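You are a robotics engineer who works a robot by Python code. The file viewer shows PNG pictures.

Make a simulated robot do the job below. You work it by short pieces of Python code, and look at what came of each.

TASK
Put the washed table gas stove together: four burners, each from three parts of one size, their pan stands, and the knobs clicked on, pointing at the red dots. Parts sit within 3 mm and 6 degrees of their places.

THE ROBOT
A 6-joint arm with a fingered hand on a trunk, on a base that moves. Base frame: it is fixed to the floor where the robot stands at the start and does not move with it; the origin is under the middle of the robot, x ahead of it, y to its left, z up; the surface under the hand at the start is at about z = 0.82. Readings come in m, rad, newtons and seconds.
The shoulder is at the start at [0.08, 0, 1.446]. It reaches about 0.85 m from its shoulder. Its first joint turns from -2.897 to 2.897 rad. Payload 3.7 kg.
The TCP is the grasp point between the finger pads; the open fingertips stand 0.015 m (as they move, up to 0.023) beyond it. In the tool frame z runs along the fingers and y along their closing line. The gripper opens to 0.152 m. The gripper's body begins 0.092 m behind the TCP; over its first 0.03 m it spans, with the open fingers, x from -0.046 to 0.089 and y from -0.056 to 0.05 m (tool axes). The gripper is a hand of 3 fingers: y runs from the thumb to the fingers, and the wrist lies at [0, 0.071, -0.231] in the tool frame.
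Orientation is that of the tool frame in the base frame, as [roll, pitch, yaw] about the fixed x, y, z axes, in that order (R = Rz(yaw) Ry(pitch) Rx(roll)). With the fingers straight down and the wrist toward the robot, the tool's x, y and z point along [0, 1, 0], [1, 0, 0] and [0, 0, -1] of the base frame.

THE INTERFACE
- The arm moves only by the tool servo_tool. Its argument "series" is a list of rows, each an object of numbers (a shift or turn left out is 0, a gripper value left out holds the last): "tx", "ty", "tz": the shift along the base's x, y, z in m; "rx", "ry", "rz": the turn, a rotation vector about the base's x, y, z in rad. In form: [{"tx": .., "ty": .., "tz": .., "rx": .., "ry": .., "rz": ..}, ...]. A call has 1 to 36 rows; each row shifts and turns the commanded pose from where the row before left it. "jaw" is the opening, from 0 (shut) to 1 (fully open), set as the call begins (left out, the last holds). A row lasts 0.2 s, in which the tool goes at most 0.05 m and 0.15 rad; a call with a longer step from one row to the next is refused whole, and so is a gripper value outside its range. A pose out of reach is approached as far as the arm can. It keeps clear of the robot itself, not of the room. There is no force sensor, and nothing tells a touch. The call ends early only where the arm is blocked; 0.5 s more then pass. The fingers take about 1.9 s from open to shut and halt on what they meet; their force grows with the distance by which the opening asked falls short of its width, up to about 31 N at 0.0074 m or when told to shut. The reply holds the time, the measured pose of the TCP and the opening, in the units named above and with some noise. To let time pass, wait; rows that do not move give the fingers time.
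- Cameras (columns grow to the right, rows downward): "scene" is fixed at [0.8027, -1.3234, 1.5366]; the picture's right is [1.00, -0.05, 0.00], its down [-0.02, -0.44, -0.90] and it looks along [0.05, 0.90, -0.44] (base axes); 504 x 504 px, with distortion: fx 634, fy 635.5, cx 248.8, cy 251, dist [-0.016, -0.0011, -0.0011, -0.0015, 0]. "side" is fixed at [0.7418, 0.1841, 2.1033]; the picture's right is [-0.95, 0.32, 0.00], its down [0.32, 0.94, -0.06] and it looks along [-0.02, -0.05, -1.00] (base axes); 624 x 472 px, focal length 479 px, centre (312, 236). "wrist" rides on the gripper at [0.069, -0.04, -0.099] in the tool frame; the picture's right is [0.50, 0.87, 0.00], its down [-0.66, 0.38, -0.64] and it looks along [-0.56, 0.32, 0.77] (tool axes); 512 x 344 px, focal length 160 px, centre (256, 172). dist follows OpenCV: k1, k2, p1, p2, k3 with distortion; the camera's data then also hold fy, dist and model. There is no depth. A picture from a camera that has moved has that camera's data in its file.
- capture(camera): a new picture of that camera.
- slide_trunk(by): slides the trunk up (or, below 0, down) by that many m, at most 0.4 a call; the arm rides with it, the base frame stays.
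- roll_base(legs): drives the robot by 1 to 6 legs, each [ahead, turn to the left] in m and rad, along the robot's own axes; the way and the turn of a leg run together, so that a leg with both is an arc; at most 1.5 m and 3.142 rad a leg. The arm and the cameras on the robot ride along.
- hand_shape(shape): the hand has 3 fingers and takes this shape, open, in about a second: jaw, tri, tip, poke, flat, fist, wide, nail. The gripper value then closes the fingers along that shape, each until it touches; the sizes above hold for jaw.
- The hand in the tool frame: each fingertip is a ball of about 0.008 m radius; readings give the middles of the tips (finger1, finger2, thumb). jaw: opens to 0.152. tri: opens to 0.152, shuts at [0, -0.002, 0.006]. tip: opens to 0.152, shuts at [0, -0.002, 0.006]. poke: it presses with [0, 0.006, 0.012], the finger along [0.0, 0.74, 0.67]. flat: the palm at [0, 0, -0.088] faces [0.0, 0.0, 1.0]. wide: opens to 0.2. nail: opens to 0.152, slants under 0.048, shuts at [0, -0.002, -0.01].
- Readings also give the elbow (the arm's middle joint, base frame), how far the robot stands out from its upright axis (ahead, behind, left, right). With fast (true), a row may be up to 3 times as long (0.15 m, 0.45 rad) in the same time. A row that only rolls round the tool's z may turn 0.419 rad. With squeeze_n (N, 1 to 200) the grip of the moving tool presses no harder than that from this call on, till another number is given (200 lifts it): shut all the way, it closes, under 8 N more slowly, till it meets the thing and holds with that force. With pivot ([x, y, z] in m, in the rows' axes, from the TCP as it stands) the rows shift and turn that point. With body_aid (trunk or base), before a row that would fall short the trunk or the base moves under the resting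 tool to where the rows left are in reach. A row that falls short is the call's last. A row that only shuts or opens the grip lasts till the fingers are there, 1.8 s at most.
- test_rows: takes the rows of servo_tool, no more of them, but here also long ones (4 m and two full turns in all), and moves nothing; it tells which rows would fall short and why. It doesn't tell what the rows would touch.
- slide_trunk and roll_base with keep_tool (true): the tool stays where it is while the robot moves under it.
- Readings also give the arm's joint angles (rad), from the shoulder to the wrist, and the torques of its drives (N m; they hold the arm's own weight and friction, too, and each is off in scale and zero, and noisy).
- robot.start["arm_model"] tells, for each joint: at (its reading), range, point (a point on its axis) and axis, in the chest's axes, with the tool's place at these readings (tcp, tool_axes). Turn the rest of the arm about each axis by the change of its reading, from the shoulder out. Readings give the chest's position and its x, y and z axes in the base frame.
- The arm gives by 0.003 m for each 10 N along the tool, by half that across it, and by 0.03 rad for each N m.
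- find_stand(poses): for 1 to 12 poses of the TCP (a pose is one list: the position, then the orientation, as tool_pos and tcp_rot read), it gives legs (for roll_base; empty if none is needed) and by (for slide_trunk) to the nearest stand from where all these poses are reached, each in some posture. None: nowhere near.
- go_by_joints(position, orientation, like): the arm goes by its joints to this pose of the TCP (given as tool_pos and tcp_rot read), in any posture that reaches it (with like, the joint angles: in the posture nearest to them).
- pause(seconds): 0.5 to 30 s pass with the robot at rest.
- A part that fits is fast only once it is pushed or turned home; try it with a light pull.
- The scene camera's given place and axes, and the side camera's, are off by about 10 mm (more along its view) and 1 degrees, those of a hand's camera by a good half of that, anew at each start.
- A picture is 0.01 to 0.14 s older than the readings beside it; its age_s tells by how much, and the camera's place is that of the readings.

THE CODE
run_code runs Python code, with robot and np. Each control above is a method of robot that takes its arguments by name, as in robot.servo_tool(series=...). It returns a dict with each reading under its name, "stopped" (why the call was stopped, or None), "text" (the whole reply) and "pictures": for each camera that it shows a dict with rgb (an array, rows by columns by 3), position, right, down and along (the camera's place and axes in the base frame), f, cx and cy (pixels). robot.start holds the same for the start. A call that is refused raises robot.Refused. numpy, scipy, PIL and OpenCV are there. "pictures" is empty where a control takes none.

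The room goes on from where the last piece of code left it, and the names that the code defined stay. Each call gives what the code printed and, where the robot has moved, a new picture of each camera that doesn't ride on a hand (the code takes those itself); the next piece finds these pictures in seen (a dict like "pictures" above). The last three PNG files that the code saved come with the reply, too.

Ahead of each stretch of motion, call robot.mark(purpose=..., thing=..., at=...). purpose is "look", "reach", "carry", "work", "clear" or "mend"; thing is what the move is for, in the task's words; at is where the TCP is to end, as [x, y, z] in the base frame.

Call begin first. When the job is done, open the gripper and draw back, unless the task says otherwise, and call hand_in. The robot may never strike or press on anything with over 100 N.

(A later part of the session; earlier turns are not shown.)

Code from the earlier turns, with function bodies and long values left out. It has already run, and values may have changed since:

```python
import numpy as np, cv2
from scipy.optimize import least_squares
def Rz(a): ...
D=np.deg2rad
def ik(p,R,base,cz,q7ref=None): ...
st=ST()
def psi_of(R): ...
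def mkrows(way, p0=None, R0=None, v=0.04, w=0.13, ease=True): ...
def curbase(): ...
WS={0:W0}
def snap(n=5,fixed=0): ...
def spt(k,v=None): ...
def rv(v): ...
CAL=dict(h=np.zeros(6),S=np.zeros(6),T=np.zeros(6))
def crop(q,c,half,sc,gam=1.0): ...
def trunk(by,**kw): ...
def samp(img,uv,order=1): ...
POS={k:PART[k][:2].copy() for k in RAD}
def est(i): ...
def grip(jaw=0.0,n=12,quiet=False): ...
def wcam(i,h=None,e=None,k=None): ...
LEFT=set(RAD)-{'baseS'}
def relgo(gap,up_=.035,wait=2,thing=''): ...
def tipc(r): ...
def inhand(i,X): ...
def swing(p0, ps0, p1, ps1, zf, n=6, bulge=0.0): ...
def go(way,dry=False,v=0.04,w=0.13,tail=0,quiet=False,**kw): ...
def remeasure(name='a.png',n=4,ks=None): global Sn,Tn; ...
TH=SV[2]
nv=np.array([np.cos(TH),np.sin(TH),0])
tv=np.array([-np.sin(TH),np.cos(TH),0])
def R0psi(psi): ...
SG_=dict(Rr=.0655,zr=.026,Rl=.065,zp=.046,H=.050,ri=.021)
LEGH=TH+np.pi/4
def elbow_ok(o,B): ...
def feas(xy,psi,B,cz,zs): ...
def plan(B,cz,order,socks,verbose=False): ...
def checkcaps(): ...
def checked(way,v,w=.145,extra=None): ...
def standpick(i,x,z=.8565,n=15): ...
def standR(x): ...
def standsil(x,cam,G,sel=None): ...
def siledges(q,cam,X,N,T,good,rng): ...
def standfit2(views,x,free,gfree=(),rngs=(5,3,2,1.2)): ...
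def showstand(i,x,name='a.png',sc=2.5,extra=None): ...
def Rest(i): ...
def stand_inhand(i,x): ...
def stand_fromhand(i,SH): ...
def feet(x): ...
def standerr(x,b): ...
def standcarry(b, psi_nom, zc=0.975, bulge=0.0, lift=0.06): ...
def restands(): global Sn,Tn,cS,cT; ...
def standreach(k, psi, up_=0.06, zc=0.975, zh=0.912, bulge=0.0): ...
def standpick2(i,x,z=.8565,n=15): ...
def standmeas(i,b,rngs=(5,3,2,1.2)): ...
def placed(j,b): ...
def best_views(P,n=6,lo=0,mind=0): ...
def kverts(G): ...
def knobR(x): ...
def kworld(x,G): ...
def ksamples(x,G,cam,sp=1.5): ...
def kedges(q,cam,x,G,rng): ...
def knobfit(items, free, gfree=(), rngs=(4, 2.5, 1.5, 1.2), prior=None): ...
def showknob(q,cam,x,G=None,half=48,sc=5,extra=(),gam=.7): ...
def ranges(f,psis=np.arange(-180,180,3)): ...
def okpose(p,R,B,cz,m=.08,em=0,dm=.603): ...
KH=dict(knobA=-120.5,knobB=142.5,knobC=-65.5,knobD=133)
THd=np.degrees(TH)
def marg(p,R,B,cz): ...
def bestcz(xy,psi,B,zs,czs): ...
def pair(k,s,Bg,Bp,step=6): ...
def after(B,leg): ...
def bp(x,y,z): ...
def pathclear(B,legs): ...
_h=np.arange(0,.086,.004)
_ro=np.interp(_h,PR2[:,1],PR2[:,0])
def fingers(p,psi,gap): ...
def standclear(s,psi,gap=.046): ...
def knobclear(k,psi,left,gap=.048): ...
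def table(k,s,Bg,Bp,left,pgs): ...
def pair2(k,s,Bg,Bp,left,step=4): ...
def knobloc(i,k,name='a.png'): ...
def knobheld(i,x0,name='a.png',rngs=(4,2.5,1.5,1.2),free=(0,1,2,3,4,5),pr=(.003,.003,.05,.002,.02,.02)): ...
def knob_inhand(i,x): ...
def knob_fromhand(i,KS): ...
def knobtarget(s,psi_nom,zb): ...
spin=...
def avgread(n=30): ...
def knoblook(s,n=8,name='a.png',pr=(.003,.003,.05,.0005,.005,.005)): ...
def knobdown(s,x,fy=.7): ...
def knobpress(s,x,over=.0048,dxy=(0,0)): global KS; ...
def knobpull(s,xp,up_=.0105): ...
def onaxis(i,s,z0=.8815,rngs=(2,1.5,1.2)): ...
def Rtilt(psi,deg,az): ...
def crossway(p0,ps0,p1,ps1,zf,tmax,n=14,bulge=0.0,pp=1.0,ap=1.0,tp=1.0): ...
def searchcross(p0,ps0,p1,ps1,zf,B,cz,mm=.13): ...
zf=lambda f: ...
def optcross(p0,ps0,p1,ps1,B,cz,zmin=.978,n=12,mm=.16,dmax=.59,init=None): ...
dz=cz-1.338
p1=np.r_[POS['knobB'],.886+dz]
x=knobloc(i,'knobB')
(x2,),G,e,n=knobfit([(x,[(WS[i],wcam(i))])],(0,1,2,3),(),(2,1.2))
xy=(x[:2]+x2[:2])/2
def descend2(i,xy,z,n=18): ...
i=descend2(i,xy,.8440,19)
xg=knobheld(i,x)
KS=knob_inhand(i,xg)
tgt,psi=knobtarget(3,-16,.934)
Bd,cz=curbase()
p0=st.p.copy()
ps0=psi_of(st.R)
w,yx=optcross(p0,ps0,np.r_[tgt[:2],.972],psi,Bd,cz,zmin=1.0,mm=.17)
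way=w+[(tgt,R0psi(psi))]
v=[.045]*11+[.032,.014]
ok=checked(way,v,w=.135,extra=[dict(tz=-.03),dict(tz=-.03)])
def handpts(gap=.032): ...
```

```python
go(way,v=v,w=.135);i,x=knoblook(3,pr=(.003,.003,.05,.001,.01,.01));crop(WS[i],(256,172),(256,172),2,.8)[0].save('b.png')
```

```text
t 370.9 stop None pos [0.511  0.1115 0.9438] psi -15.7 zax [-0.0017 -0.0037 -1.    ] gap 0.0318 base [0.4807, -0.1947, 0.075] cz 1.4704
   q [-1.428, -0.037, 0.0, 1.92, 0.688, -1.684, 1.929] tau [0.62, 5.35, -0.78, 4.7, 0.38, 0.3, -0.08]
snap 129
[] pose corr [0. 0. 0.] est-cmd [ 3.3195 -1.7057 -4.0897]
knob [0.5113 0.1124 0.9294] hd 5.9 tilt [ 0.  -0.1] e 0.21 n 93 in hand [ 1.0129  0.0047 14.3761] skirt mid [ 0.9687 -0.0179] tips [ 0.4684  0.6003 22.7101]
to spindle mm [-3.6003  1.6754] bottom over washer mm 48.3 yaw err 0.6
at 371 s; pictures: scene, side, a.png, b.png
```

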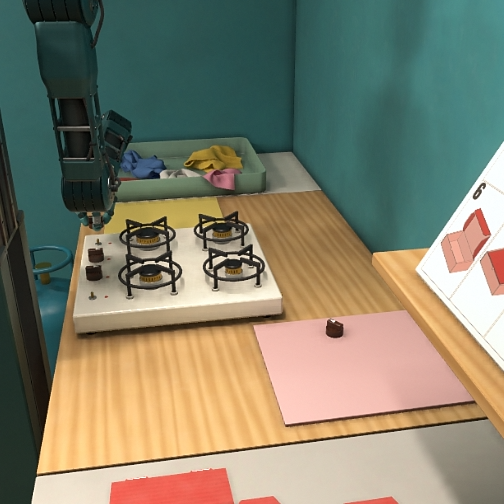

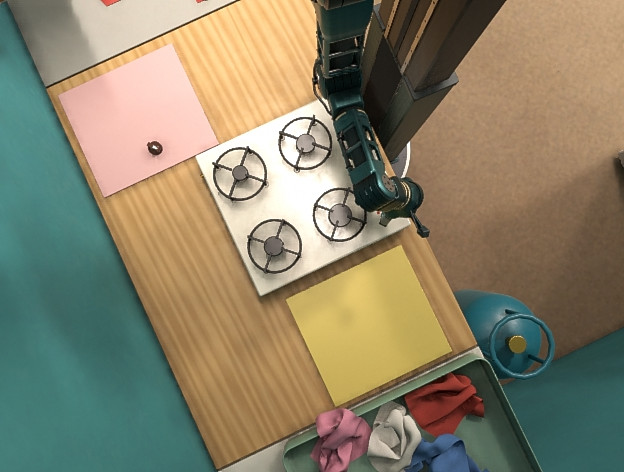

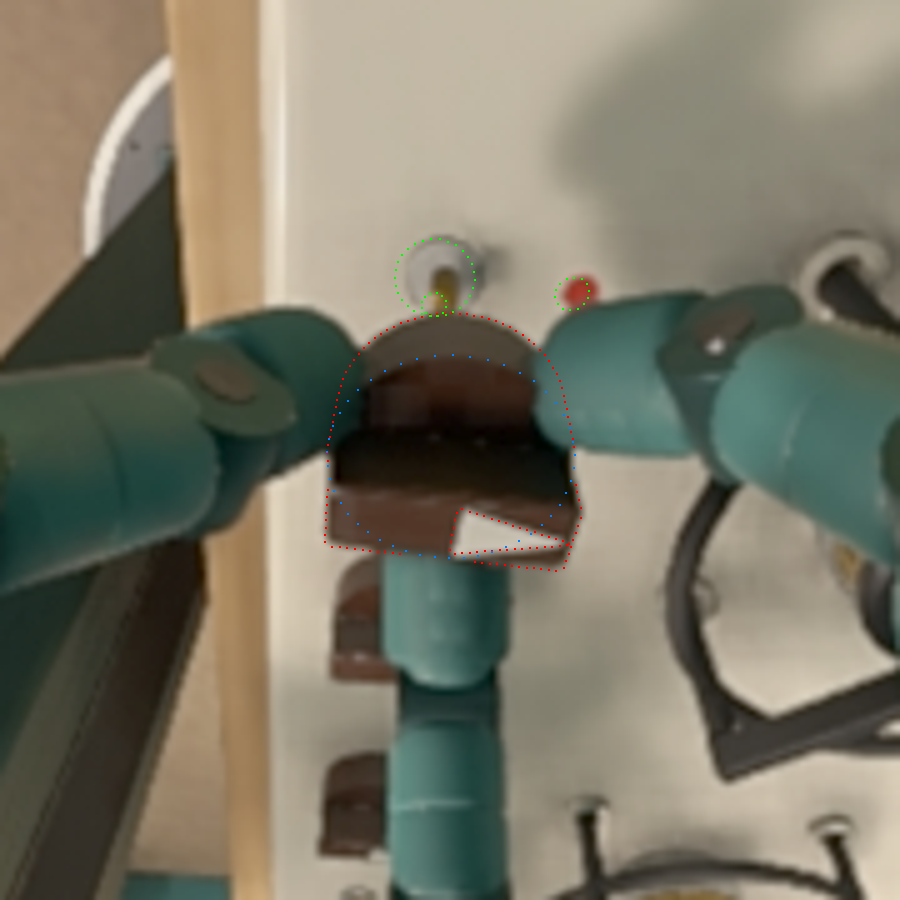

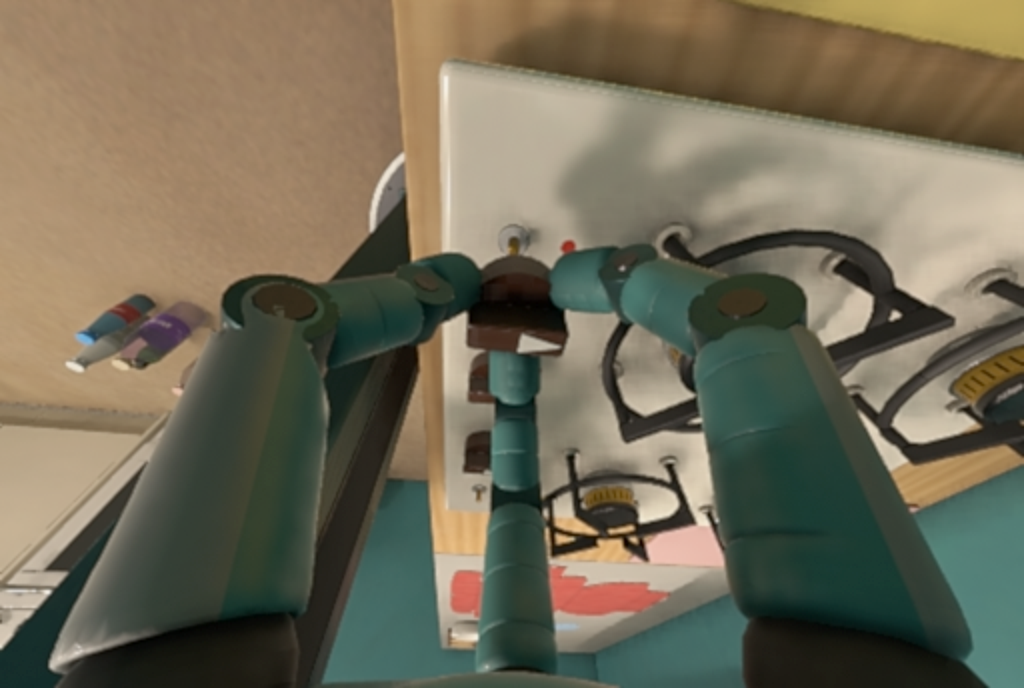

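```python
SP={}
for b in ('FL','FR'):
    vs=[(WS[j_],wcam(j_)) for j_ in (110,111,117,121,122,123,126)]
    SP[b],_,e,n=standfit2(vs,np.r_[spt(b)[:2],LEGH-np.pi/2,.8795],(0,1,2,3),(),(4,2.5,1.5,1.2));print(b,SP[b],(SP[b][:2]-spt(b)[:2])*1000,e,n)
def circedges(q,c,P,r,rng,ch,sign):
    a=np.arange(0,360,12);u=np.stack([np.cos(D(a)),np.sin(D(a)),0*a],1);X=P+r*u;uv=c.proj(X);n=c.proj(X+1e-4*u)-uv
    tg=c.proj(X+1e-4*np.cross([0,0,1.],u))-uv;n2=np.stack([tg[:,1],-tg[:,0]],1);n2/=np.linalg.norm(n2,axis=1,keepdims=True);n=n2*np.sign((n2*n).sum(1))[:,None]
    ss=np.arange(-rng-1,rng+1.01,.1);A=samp(q['f32'],uv[:,None]+ss[None,:,None]*n[:,None],1);pr=A@np.array(ch)*sign;g=pr[:,10:]-pr[:,:-10];j=g.argmax(1);s2=ss[5:-5]
    ou=A[np.arange(len(a)),np.minimum(j+18,len(ss)-1)];ok=(j>0)&(j<len(s2)-1)&(g.max(1)>9)&(ou[:,0]>ou[:,1])&(ou[:,2]>.72*ou[:,0])&(ou[:,1]>90)
    return X[ok],(uv+s2[j][:,None]*n)[ok],n[ok]
def locate(i,stands=('FL','FR'),washers=(),dots=(),rngs=(3,2,1.2),store=True):
    q=WS[i];y=np.zeros(6);cam=lambda y:wcam(i,CAL['h'],y,CAL['k'])
    for rng in rngs:
        c=cam(y);E=[]
        for b in stands:
            X,N,T,g=standsil(SP[b],c,SG_);e,n,ok=siledges(q,c,X,N,T,g,rng);E.append((X[ok],e[ok],n[ok],None))
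        for s in washers: E.append(circedges(q,c,spt('wa%d'%s),.008,rng,(.5,.5,0),1)+(0,))
        for s in dots: E.append(circedges(q,c,spt('dot%d'%s),.0036,rng,(-.3,1,.3),1)+(0,))
        def f(y):
            c=cam(y);return np.r_[np.concatenate([((c.proj(X)-e)*n).sum(1) for X,e,n,_ in E if len(X)]),y/np.r_[[.0015]*3,[.0012]*3]*.35]
        o=least_squares(f,y,loss='cauchy',f_scale=max(.35,rng/4),x_scale=.001);y=o.x
    print('locate',stands,washers,dots,[len(e[0]) for e in E],y*1000,'e %.2f'%np.median(np.abs(o.fun)))
    if store: CAL[i]=y
    return y
for j_ in (121,122,123): print(CAL[j_]*1000);locate(j_,store=False)
locate(i,store=False);locate(i,(),(3,),(3,),store=False);locate(i,('FL','FR'),(3,),(3,))
x=knobheld(i,knob_fromhand(i,KS),None,(2.5,1.5,1.2),pr=(.003,.003,.05,.001,.01,.01));print((spt('wa3')[:2]-x[:2])*1000)
showknob(WS[i],wcam(i),x,None,60,8,extra=spin(3)).save('a.png')
```

```text
FL [ 0.6333  0.0924 -0.6708  0.8794  0.      0.    ] [-0.6856 -0.6766] 0.21087074645292558 444
FR [ 0.6565 -0.1064 -0.6663  0.8789  0.      0.    ] [ 0.1404 -0.8117] 0.293035418566399 255
[-0.5075  0.1854  1.0273 -0.2937 -0.0203 -0.4461]
locate ('FL', 'FR') () () [37, 61] [-0.4661  0.434   1.2126  0.1505 -0.2446 -1.1535] e 0.21
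[ 0.1532  0.105  -1.353   0.5972  0.0976 -0.0797]
locate ('FL', 'FR') () () [32, 25] [ 0.0958  0.238  -1.1667  0.0727 -0.0144 -0.1756] e 0.21
[ 1.3035 -0.6451 -0.7348  0.2735  0.0297 -0.2318]
locate ('FL', 'FR') () () [32, 16] [ 1.1898 -0.5843 -0.38    0.0052  0.0317 -0.6494] e 0.23
locate ('FL', 'FR') () () [137, 175] [-1.6977 -0.3923 -0.1503  2.6668 -0.0877  0.4494] e 0.44
locate () (3,) (3,) [21, 13] [-1.4656 -1.3465 -1.2325  0.0088  0.1156  0.2552] e 0.29
locate ('FL', 'FR') (3,) (3,) [136, 182, 20, 13] [-1.78   -0.6869 -0.0674  2.7102  0.0939  2.3549] e 0.42
knob [0.5095 0.1118 0.9294] hd 6.0 tilt [ 0.2 -0.1] e 0.21 n 93 in hand [ 1.0131  0.0048 14.3761] skirt mid [ 0.9688 -0.0178] tips [ 0.4684  0.6003 22.7101]
[-1.8169  2.3226]
at 371 s; pictures: a.png
```

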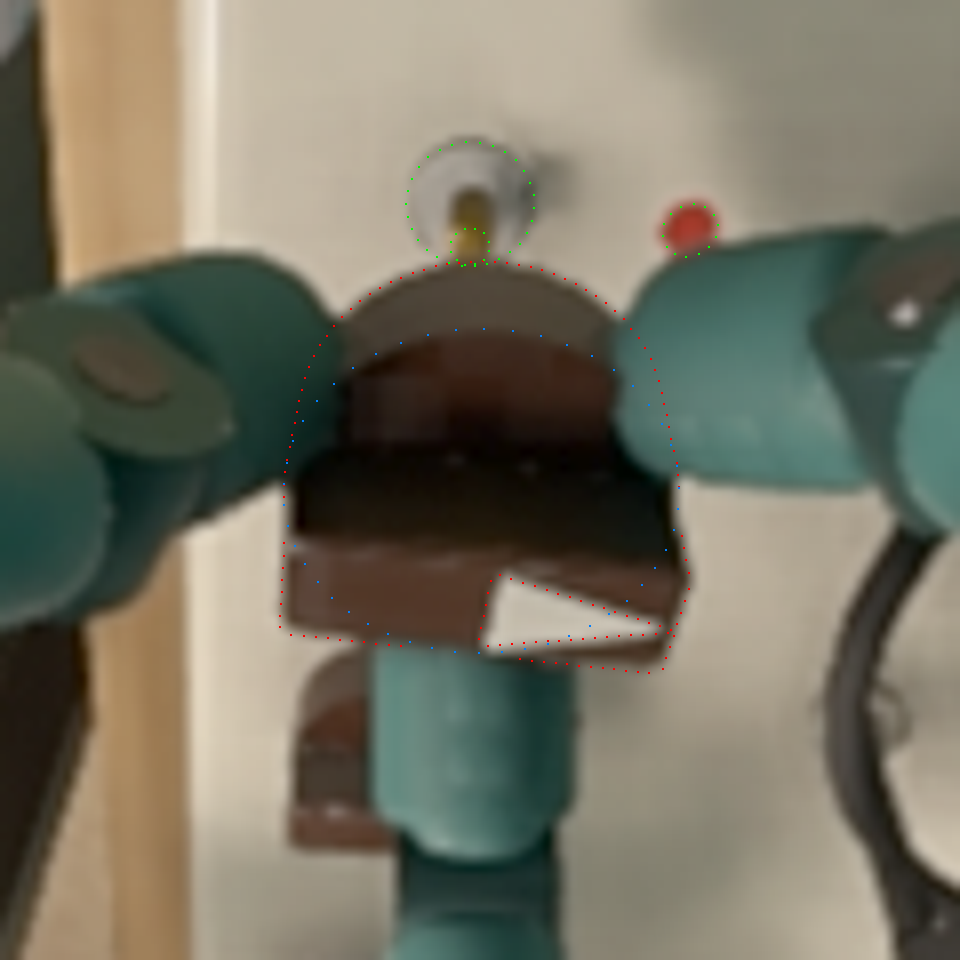

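```python
def knoblook2(s,name='a.png',pr=(.003,.003,.05,.0005,.005,.005),dots=(),washers=()):
    i=snap(8,0);locate(i,('FL','FR'),washers,dots);print('est-cmd',(est(i)-st.p)*1000)
    x=knobheld(i,knob_fromhand(i,KS),None,(2.5,1.5,1.2),pr=pr);print('to spindle mm',(spt('wa%d'%s)[:2]-x[:2])*1000,'bottom over washer mm %.1f'%((x[3]-spt('wa%d'%s)[2])*1000),'yaw err %.1f'%np.degrees((TH-x[2]+np.pi)%(2*np.pi)-np.pi))
    c=wcam(i);im=showknob(WS[i],c,x,None,120,4,extra=spin(s)+[(lambda o:o[0][o[3]])(standsil(SP[b],c,SG_)) for b in SP]);im.save(name);return i,x
KS=knob_inhand(i,x);d=spt('wa3')[:2]-x[:2]+[0,.0003];dz=.8972-x[3];dy=.7*(TH-x[2])
go([(st.p+[d[0],d[1],dz*.45],Rz(dy)@st.R),(st.p+[d[0],d[1],dz],None)],v=[.014,.008])
i,x=knoblook2(3)
```

```text
t 372.4 stop None pos [0.5057 0.112  0.9124] psi -15.7 zax [-0.0017 -0.0037 -1.    ] gap 0.0322 base [0.4807, -0.1947, 0.075] cz 1.4704
   q [-1.438, -0.045, 0.0, 1.812, 0.681, -1.587, 1.862] tau [0.41, 5.05, -0.56, 5.08, 0.31, 0.29, 0.01]
snap 130
locate ('FL', 'FR') () () [126, 163] [ 1.1325  0.7876  0.1076  0.7662 -0.489  -2.4128] e 0.38
est-cmd [ 0.9689 -3.0407 -3.227 ]
knob [0.507  0.1139 0.8982] hd 5.2 tilt [ 0.1 -0.2] e 0.22 n 93 in hand [ 1.1308 -0.0815 14.3096] skirt mid [ 1.0855 -0.1112] tips [ 0.4684  0.6003 22.7101]
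to spindle mm [0.6086 0.2403] bottom over washer mm 17.1 yaw err 1.2
at 372 s; pictures: scene, side, a.png
```

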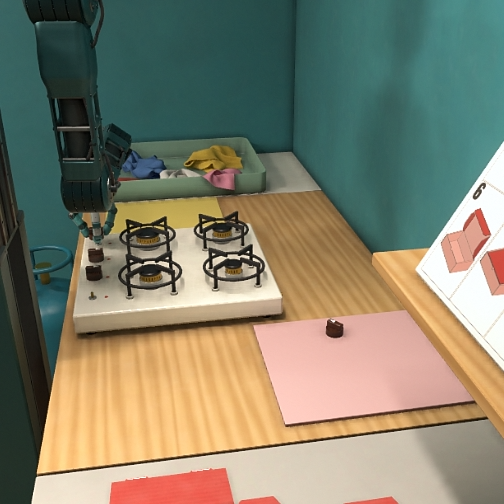

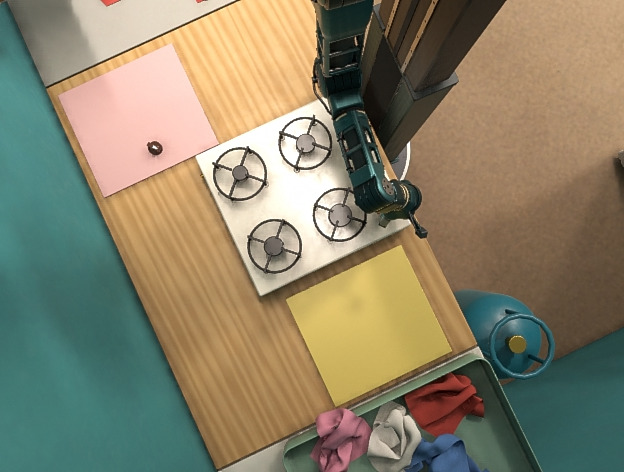

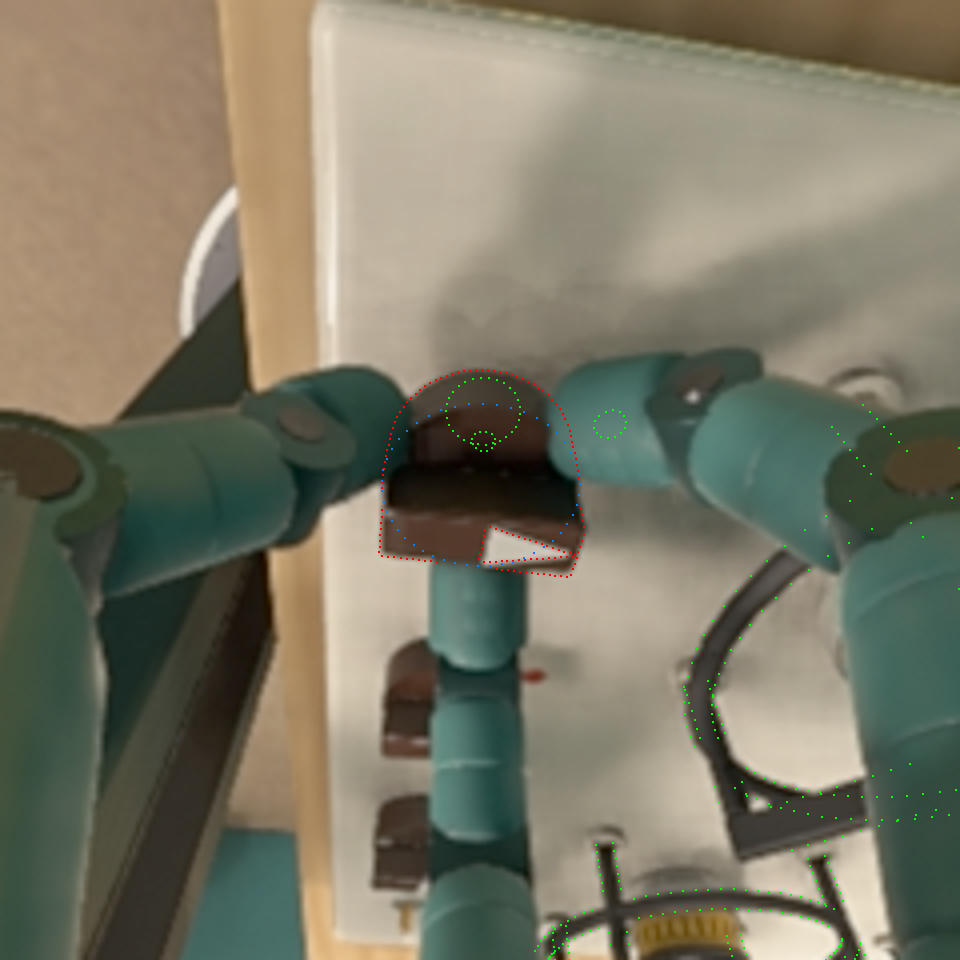

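```python
KS=knob_inhand(i,x)
go([(st.p+[.0005,.0004,-.003],Rz(D(.9))@st.R),(st.p+[.0005,.0004,-.010],None)],v=[.002,.003])
i,x=knoblook2(3,pr=(.003,.003,.05,.001,.02,.02),dots=(2,))
```

```text
t 373.9 stop None pos [0.5082 0.1124 0.902 ] psi -14.6 zax [-0.003  -0.0013 -1.    ] gap 0.0322 base [0.4807, -0.1947, 0.075] cz 1.4695
   q [-1.429, -0.042, 0.0, 1.768, 0.684, -1.569, 1.815] tau [0.01, 4.15, -0.27, 3.82, -0.03, -0.28, 0.35]
snap 131
locate ('FL', 'FR') () (2,) [129, 143, 13] [ 0.1139  0.9864 -0.1352  1.4887 -1.0078 -2.4767] e 0.32
est-cmd [ 1.9504 -2.8419 -3.8698]
knob [0.5086 0.115  0.8876] hd 6.9 tilt [ 1.1 -0.6] e 0.17 n 75 in hand [ 1.6713 -0.0867 14.2177] skirt mid [ 1.485  -0.1519] tips [ 0.4684  0.6003 22.7101]
to spindle mm [-0.9716 -0.9318] bottom over washer mm 6.6 yaw err -0.4
at 374 s; pictures: scene, side, a.png
```

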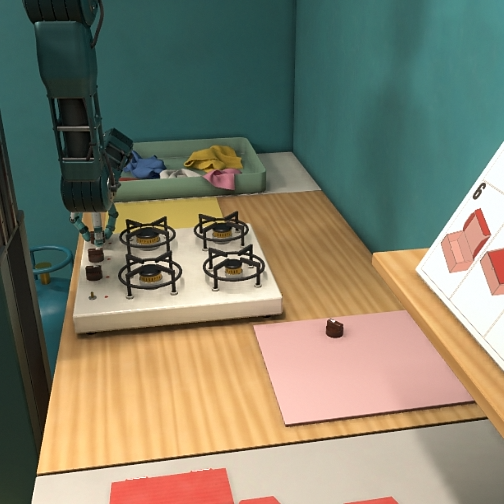

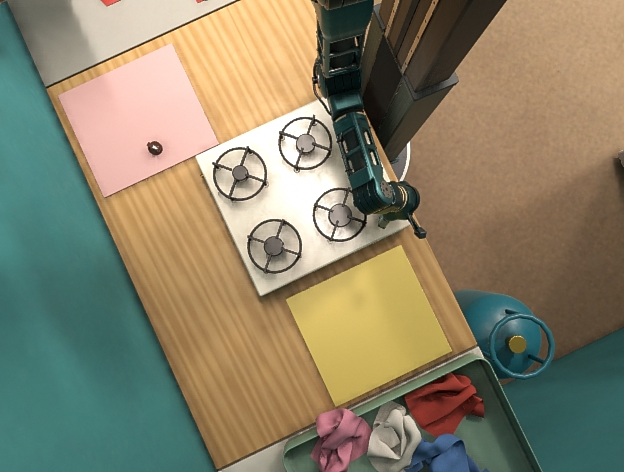

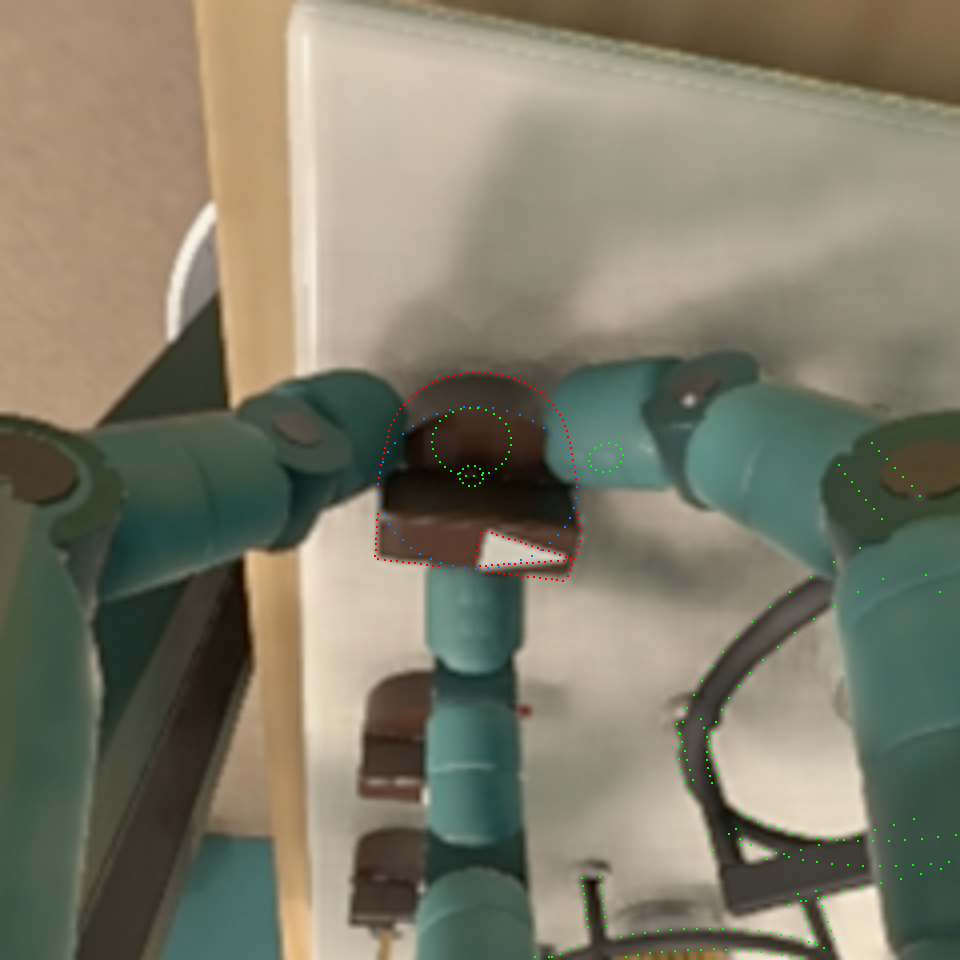

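```python
def wrench(i0,i1):
    p,R=WS[i1]['cmd'];B,cz=curbase();ix=[0,1,3,4,5,6];q0=ik(p,R,B,cz)['q'][ix];Ji=[]
    for k in range(6):
        e=np.zeros(3);e[k%3]=1e-5;Ji.append((ik(p+e*(k<3),rv(e*(k>=3))@R,B,cz)['q'][ix]-q0)/1e-5)
    J=np.linalg.inv(np.array(Ji).T);dt=(np.array(WS[i1]['r']['joint torques'])-WS[i0]['r']['joint torques'])[ix];W=1/np.array([.6,.8,.5,.15,.15,.08])
    F=np.linalg.lstsq(J[:3].T*W[:,None],-dt*W,rcond=None)[0];print('force on hand',F.round(1),'resid',(J[:3].T@F+dt).round(2));return F
wrench(111,114);wrench(111,116);wrench(122,123);wrench(122,124);wrench(122,125);F=wrench(130,131)
```

```text
force on hand [ 0.1 -4.5 16.2] resid [-0.55 -0.07 -0.04 -0.01 -0.1   0.07]
force on hand [-0.3 -1.8 -4.6] resid [ 0.13 -0.61  0.13  0.01 -0.03  0.05]
force on hand [ 0.1  0.  -0.4] resid [ 0.5  -0.24  0.07  0.02  0.02  0.  ]
force on hand [ 0.5 -2.9  8.7] resid [ 0.96  0.14  0.06  0.04 -0.02  0.02]
force on hand [-0.3  0.5 -3.1] resid [ 0.57  1.06 -0.08  0.04 -0.08 -0.  ]
force on hand [-0.8  2.8  1.2] resid [-0.49  1.04 -0.3  -0.08  0.09  0.1 ]
at 374 s; pictures: none, as the robot has not moved
```

```python
KS=knob_inhand(i,x);dz=-(x[3]-spt('wa3')[2])-.0045
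robot.mark(purpose='work',thing='knob',at=[float(st.p[0]),float(st.p[1]),float(st.p[2]+dz+.0045)])
go([(st.p+[-.0003,.0006,-.002],None),(st.p+[-.0003,.0006,dz],None)],v=.003)
i,x=knoblook2(3,pr=(.003,.003,.05,.001,.02,.02));xp=onaxis(i,3);print(est(i));F=wrench(130,i)
```

```text
t 375.4 stop None pos [0.5084 0.1129 0.8958] psi -14.7 zax [-0.0006  0.0002 -1.    ] gap 0.0325 base [0.4807, -0.1947, 0.075] cz 1.4709
   q [-1.436, -0.037, 0.0, 1.737, 0.682, -1.546, 1.805] tau [-0.02, 2.84, -0.38, 1.94, 0.3, 0.31, -0.07]
snap 132
locate ('FL', 'FR') () () [126, 144] [-0.642   0.9766 -0.1751  1.8486 -0.8765  0.012 ] e 0.40
est-cmd [ 1.6944 -2.9517  0.9452]
knob [0.508  0.1151 0.8819] hd 5.5 tilt [1.1 0.1] e 0.22 n 79 in hand [ 1.1694 -0.1    13.7734] skirt mid [ 1.0221 -0.0379] tips [ 0.4684  0.6003 22.7101]
to spindle mm [-0.3071 -0.9646] bottom over washer mm 0.8 yaw err 0.9
on axis: z 0.8811 hd 5.9 e 0.32 n 65
[0.5078 0.1139 0.8956]
force on hand [ 3.1 -1.3 11.2] resid [ 0.43  0.51 -0.3   0.05 -0.08 -0.04]
at 375 s; pictures: scene, side, a.png
```

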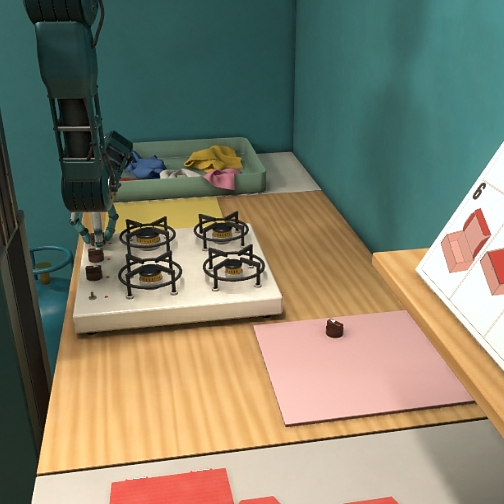

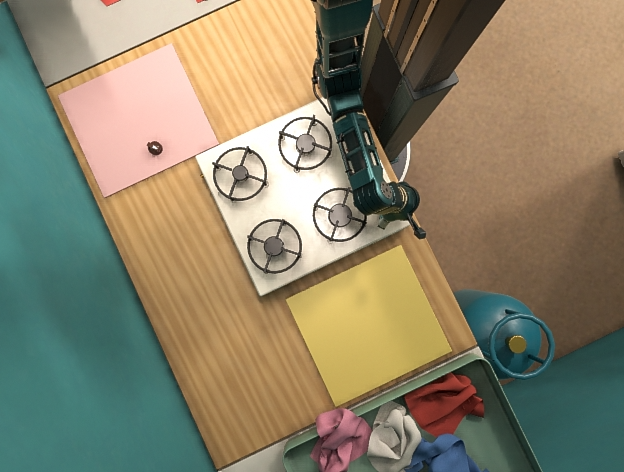

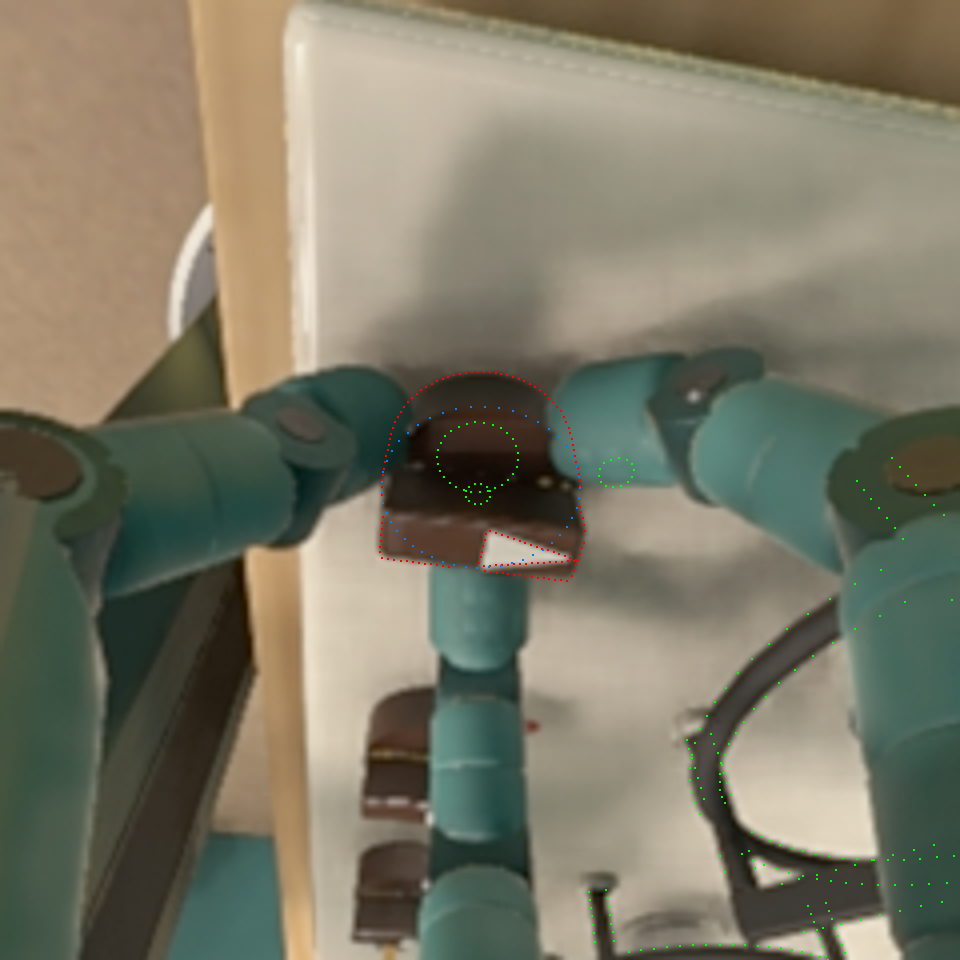

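```python
robot.mark(purpose='work',thing='knob',at=[float(st.p[0]),float(st.p[1]),float(st.p[2]+.0095)])
ip=i
go([(st.p+[0,0,.0095],None)],v=.003,jaw=0.0,squeeze_n=3)
i=snap(8,0);locate(i);print('est',est(i),'est-cmd',(est(i)-st.p)*1000,'hand rose',(est(i)-est(ip))[2]*1000)
x=onaxis(i,3);F=wrench(130,i);x2=knobheld(i,x,None,(2,1.2),pr=(.003,.003,.05,.003,.02,.02))
showknob(WS[i],wcam(i),x,None,90,5,extra=spin(3)).save('a.png')
```

```text
t 376.9 stop None pos [0.5082 0.1133 0.8978] psi -14.7 zax [ 0.001  -0.0023 -1.    ] gap 0.0321 base [0.4807, -0.1947, 0.075] cz 1.4697
   q [-1.436, -0.038, 0.0, 1.751, 0.681, -1.559, 1.813] tau [0.25, 6.94, -0.01, 5.83, 1.01, 0.25, 0.06]
!! err [ 0.0021 -0.0035 -0.0064] None
snap 133
locate ('FL', 'FR') () () [119, 153] [-0.8384  0.6229  0.4871  0.0204  0.405  -0.9252] e 0.40
est [0.5074 0.1139 0.8983] est-cmd [ 1.2981 -2.9054 -5.8926] hand rose 2.662232585499913
on axis: z 0.8810 hd 5.3 e 0.38 n 63
force on hand [ 1.6  0.3 -4.4] resid [ 0.34  0.78 -0.38  0.04 -0.06 -0.01]
knob [0.508  0.1144 0.8807] hd 5.1 tilt [1.4 1.1] e 0.21 n 74 in hand [ 0.6836  0.5043 17.5972] skirt mid [0.4889 0.7345] tips [ 1.4965  0.7716 24.2847]
at 377 s; pictures: scene, side, a.png
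```

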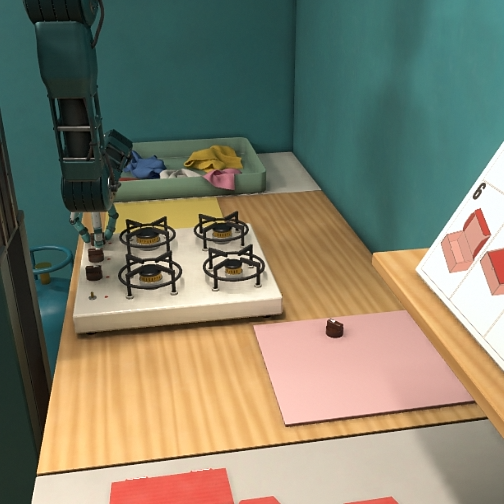

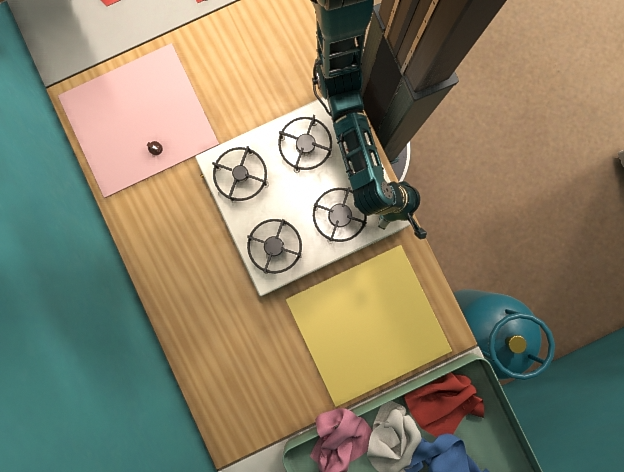

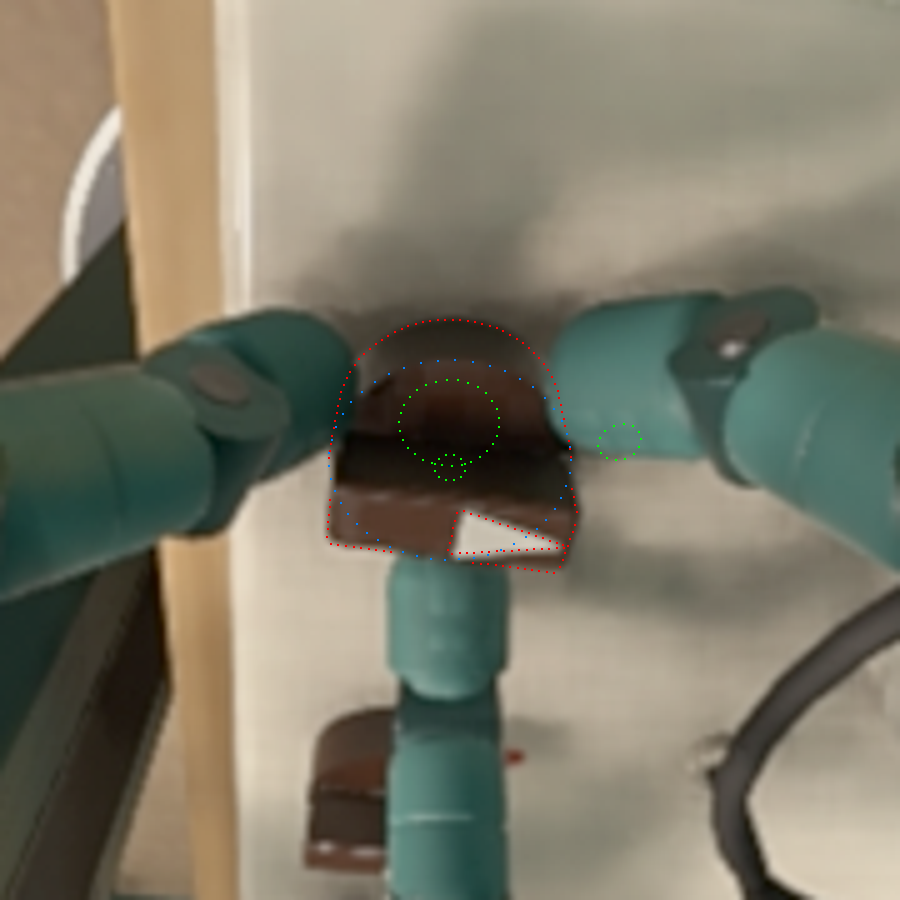

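```python
relgo(.045,.055,wait=1,thing='knob')
j=snap(8,0);locate(j,('FL','FR'),(),(3,));x=onaxis(j,3);showknob(WS[j],wcam(j),x,None,90,5,extra=spin(3)).save('a.png')
out=remeasure('b.png',6)
Bd,cz=curbase();Bb=after(Bd,(-.29,0))
for pg in (-112,-106,-100,-94):
    pp=pg+THd-KH['knobD']+360;o=[ik(np.r_[spt('wa0')[:2],z],R0psi(pp),Bb,1.47) for z in(.895,.95)]
    print(pg,[(c_,(lambda o:o and (round(o['d'],3),round(o['mar'],2)))(ik(np.r_[POS['knobD'],.843],R0psi(pg),Bd,c_))) for c_ in(1.39,1.41,1.43)],round(pp),int(standclear(0,pp,.045)*1000),[(round(v['mar'],2),round(elbow_ok(v,Bb),3)) for v in o])
```

```text
t 379.1 stop None pos [0.5073 0.112  0.9565] psi -14.7 zax [-0.0006  0.0001 -1.    ] gap 0.0454 base [0.4807, -0.1947, 0.075] cz 1.47
   q [-1.44, -0.023, 0.0, 1.957, 0.693, -1.726, 1.955] tau [0.1, 6.05, 0.05, 4.14, 0.37, 0.26, 0.0]
snap 134
locate ('FL', 'FR') () (3,) [116, 178, 11] [-1.4406  0.0487  0.8081  4.4347  0.084   3.5849] e 0.40
on axis: z 0.8819 hd 6.0 e 0.21 n 87
knobD [ 1.0353 -0.2413] moved mm [ 0.1 -0.4] 0.5
-112 [(1.39, (np.float64(0.561), np.float64(0.53))), (1.41, (np.float64(0.573), np.float64(0.6))), (1.43, (np.float64(0.585), np.float64(0.68)))] 121 13 [(np.float64(0.39), np.float64(0.056)), (np.float64(0.23), np.float64(0.061))]
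-106 [(1.39, (np.float64(0.567), np.float64(0.48))), (1.41, (np.float64(0.579), np.float64(0.55))), (1.43, (np.float64(0.591), np.float64(0.64)))] 127 18 [(np.float64(0.46), np.float64(0.049)), (np.float64(0.3), np.float64(0.054))]
-100 [(1.39, (np.float64(0.574), np.float64(0.44))), (1.41, (np.float64(0.585), np.float64(0.51))), (1.43, (np.float64(0.597), np.float64(0.58)))] 133 23 [(np.float64(0.53), np.float64(0.042)), (np.float64(0.36), np.float64(0.047))]
-94 [(1.39, (np.float64(0.58), np.float64(0.39))), (1.41, (np.float64(0.591), np.float64(0.48))), (1.43, (np.float64(0.603), np.float64(0.45)))] 139 28 [(np.float64(0.6), np.float64(0.036)), (np.float64(0.43), np.float64(0.041))]
at 379 s; pictures: scene, side, a.png, b.png
```

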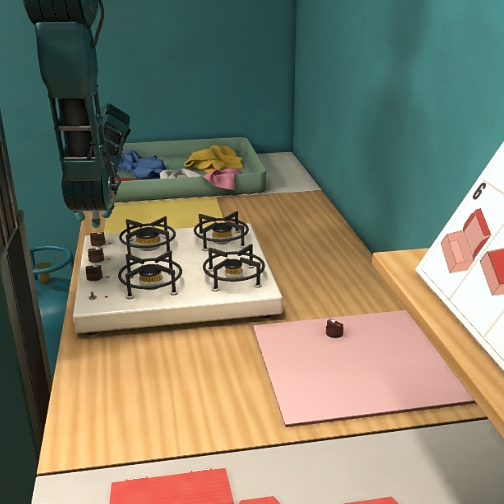

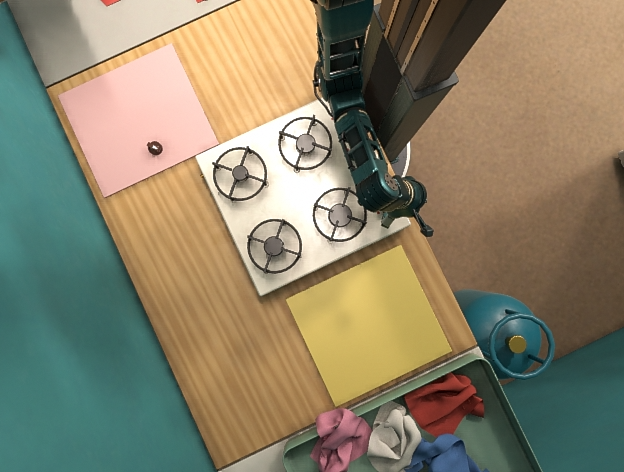

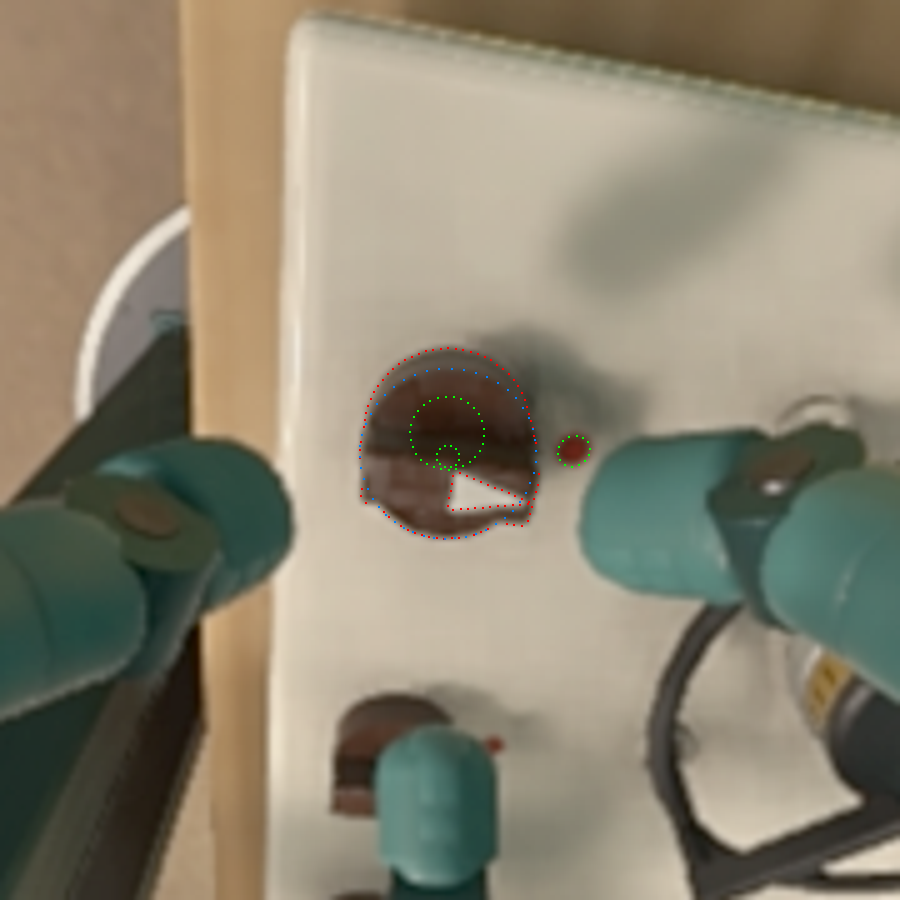

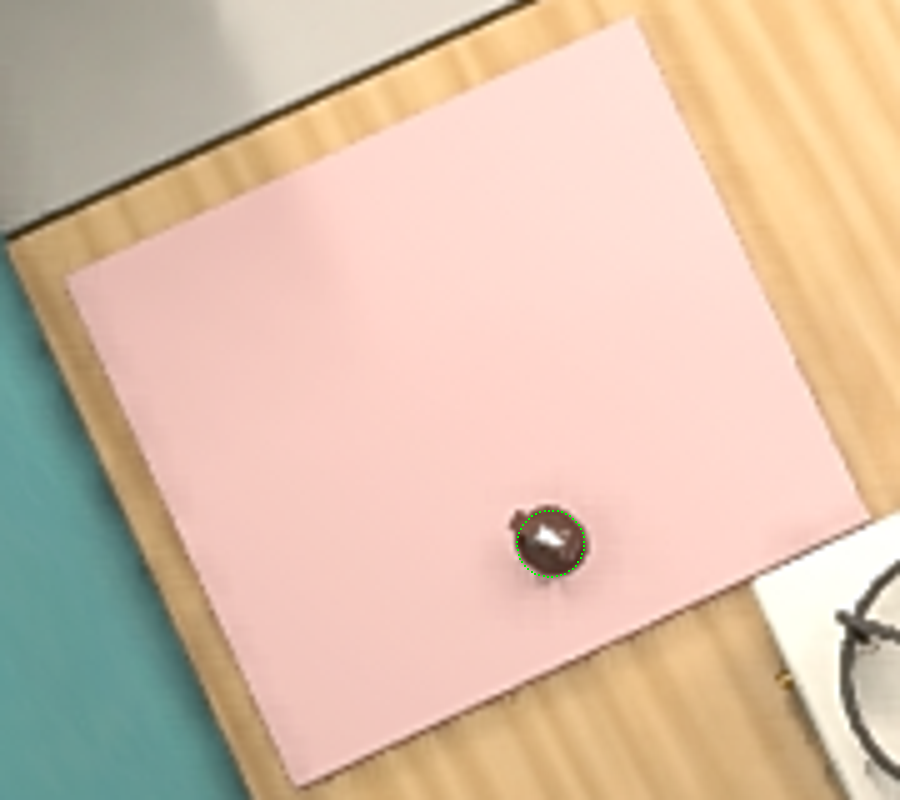

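```python
p0=st.p.copy();ps0=psi_of(st.R);dz=cz-1.41;p1=np.r_[POS['knobD'],.886+dz]
way=swing(p0,ps0,p1,-104,lambda f:.982 if f<.8 else (.968 if f<1 else p1[2]),8,-.04);v=[.034]+[.047]*7
ok=checked(way,v);print(ps0,min(elbow_ok(ik(p,R,Bd,cz),Bd) for p,R in mkrows(way,v=v)[1]),[np.round([p[:2]@nv[:2],p[:2]@tv[:2],p[2]],2).tolist() for p,R in way])
assert ok
robot.mark(purpose='reach',thing='knob',at=[float(POS['knobD'][0]),float(POS['knobD'][1]),.843])
go(way,v=v,w=.145,jaw=.049/.152);trunk(float(-dz))
i=snap(6,0);x=knobloc(i,'knobD')
```

```text
n=17 minmargin 0.17 elbowz 1.128 maxdq 0.14 dmax 0.557 every row is in reach
-14.60853652272061 0.06576259379253638 [[0.59, 0.06, 0.98], [0.66, 0.05, 0.98], [0.73, 0.02, 0.98], [0.8, -0.02, 0.98], [0.87, -0.08, 0.98], [0.93, -0.15, 0.98], [0.97, -0.25, 0.97], [1.0, -0.36, 0.95]]
t 383.0 stop None pos [ 1.0355 -0.2462  0.941 ] psi -103.9 zax [-0.0067 -0.002  -1.    ] gap 0.05 base [0.4807, -0.1947, 0.075] cz 1.47
   q [0.34, 0.576, 0.0, 1.014, 0.696, -1.604, 1.569] tau [0.01, 12.99, -0.41, 4.35, 0.28, 0.05, 0.0]
!! err [ 0.0003 -0.0054 -0.005 ] None
t 384.3 stop None pos [ 1.0344 -0.247   0.8818] psi -103.9 zax [-0.0047 -0.0025 -1.    ] gap 0.05 base [0.4807, -0.1947, 0.075] cz 1.4093
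   q [0.34, 0.572, 0.0, 1.019, 0.695, -1.604, 1.567] tau [-0.27, 13.48, -0.16, 3.74, 0.38, 0.1, -0.03]
cmd est [ 1.0352 -0.2408  0.886 ]
snap 135
knobD [ 1.0342 -0.2425] vs fixed [-1.0789 -1.6436] heading 134.9 0.19 103 est-cmd [-0.0008 -0.0062 -0.0042] tips [ 0.0005 -0.0009  0.0325]
at 384 s; pictures: scene, side, a.png
```

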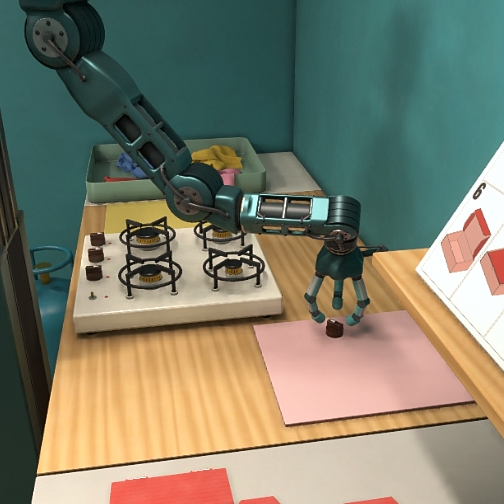

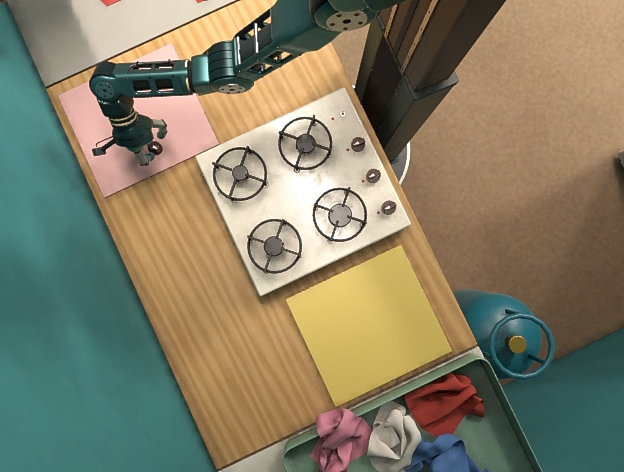

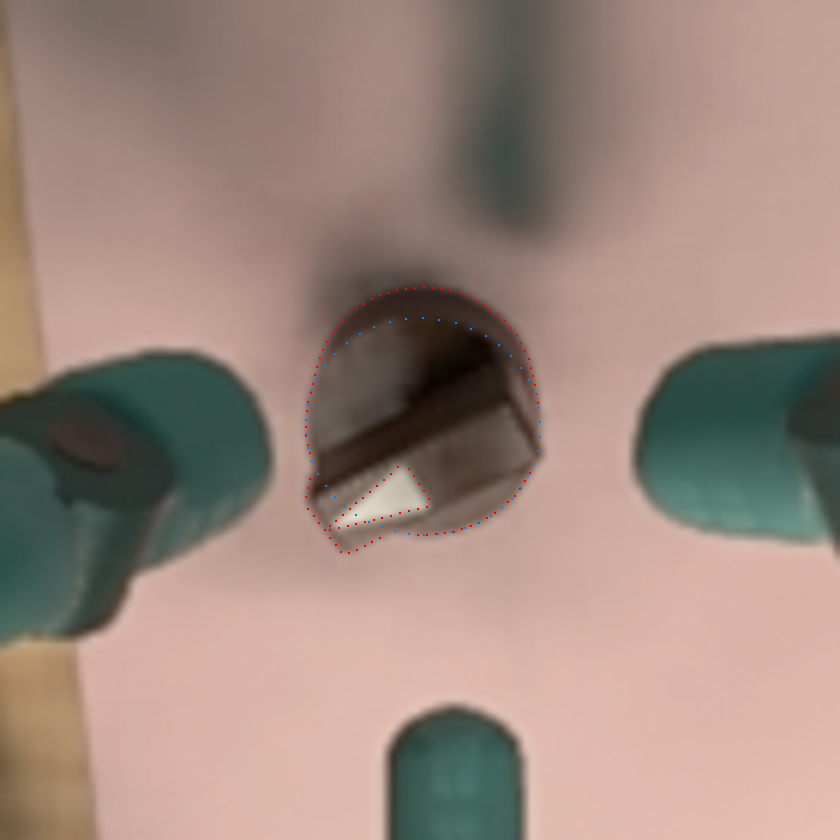

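```python
e=est(i)-st.p;p1=np.r_[st.p[:2]+x[:2]-est(i)[:2]+.12*e[:2],.8450]
go([(p1+[0,0,.025],None),(p1,None)],v=[.016,.012]);grip(0,19,True)
if tipc(st.r)[2]>.0235: grip(0,20,True)
i=snap(6,0);print('est',est(i),'est-cmd',est(i)-st.p)
xg=knobheld(i,x)
```

```text
t 385.5 stop None pos [ 1.0362 -0.242   0.8434] psi -103.9 zax [-0.0047 -0.0025 -1.    ] gap 0.0501 base [0.4807, -0.1947, 0.075] cz 1.4114
   q [0.33, 0.606, 0.0, 0.806, 0.7, -1.461, 1.463] tau [-0.05, 12.06, -0.31, 3.22, 0.13, 0.18, 0.0]
tips [[0.0212, 0.012, 0.0052], [-0.0203, 0.0117, 0.0057], [0.0001, -0.0237, 0.006]] gap 0.0311
tips [[0.0189, 0.0108, 0.005], [-0.0204, 0.0125, 0.0056], [-0.0007, -0.0215, 0.005]] gap 0.0322
snap 136
est [ 1.0348 -0.2414  0.8427] est-cmd [-0.0001 -0.0043 -0.0023]
knob [ 1.0339 -0.2417  0.8287] hd 135.5 tilt [-0.7 -1.3] e 0.19 n 63 in hand [-0.7308  0.4798 13.9713] skirt mid [-0.9861  0.4557] tips [-1.2146  0.909  22.4149]
at 387 s; pictures: scene, side, a.png
```

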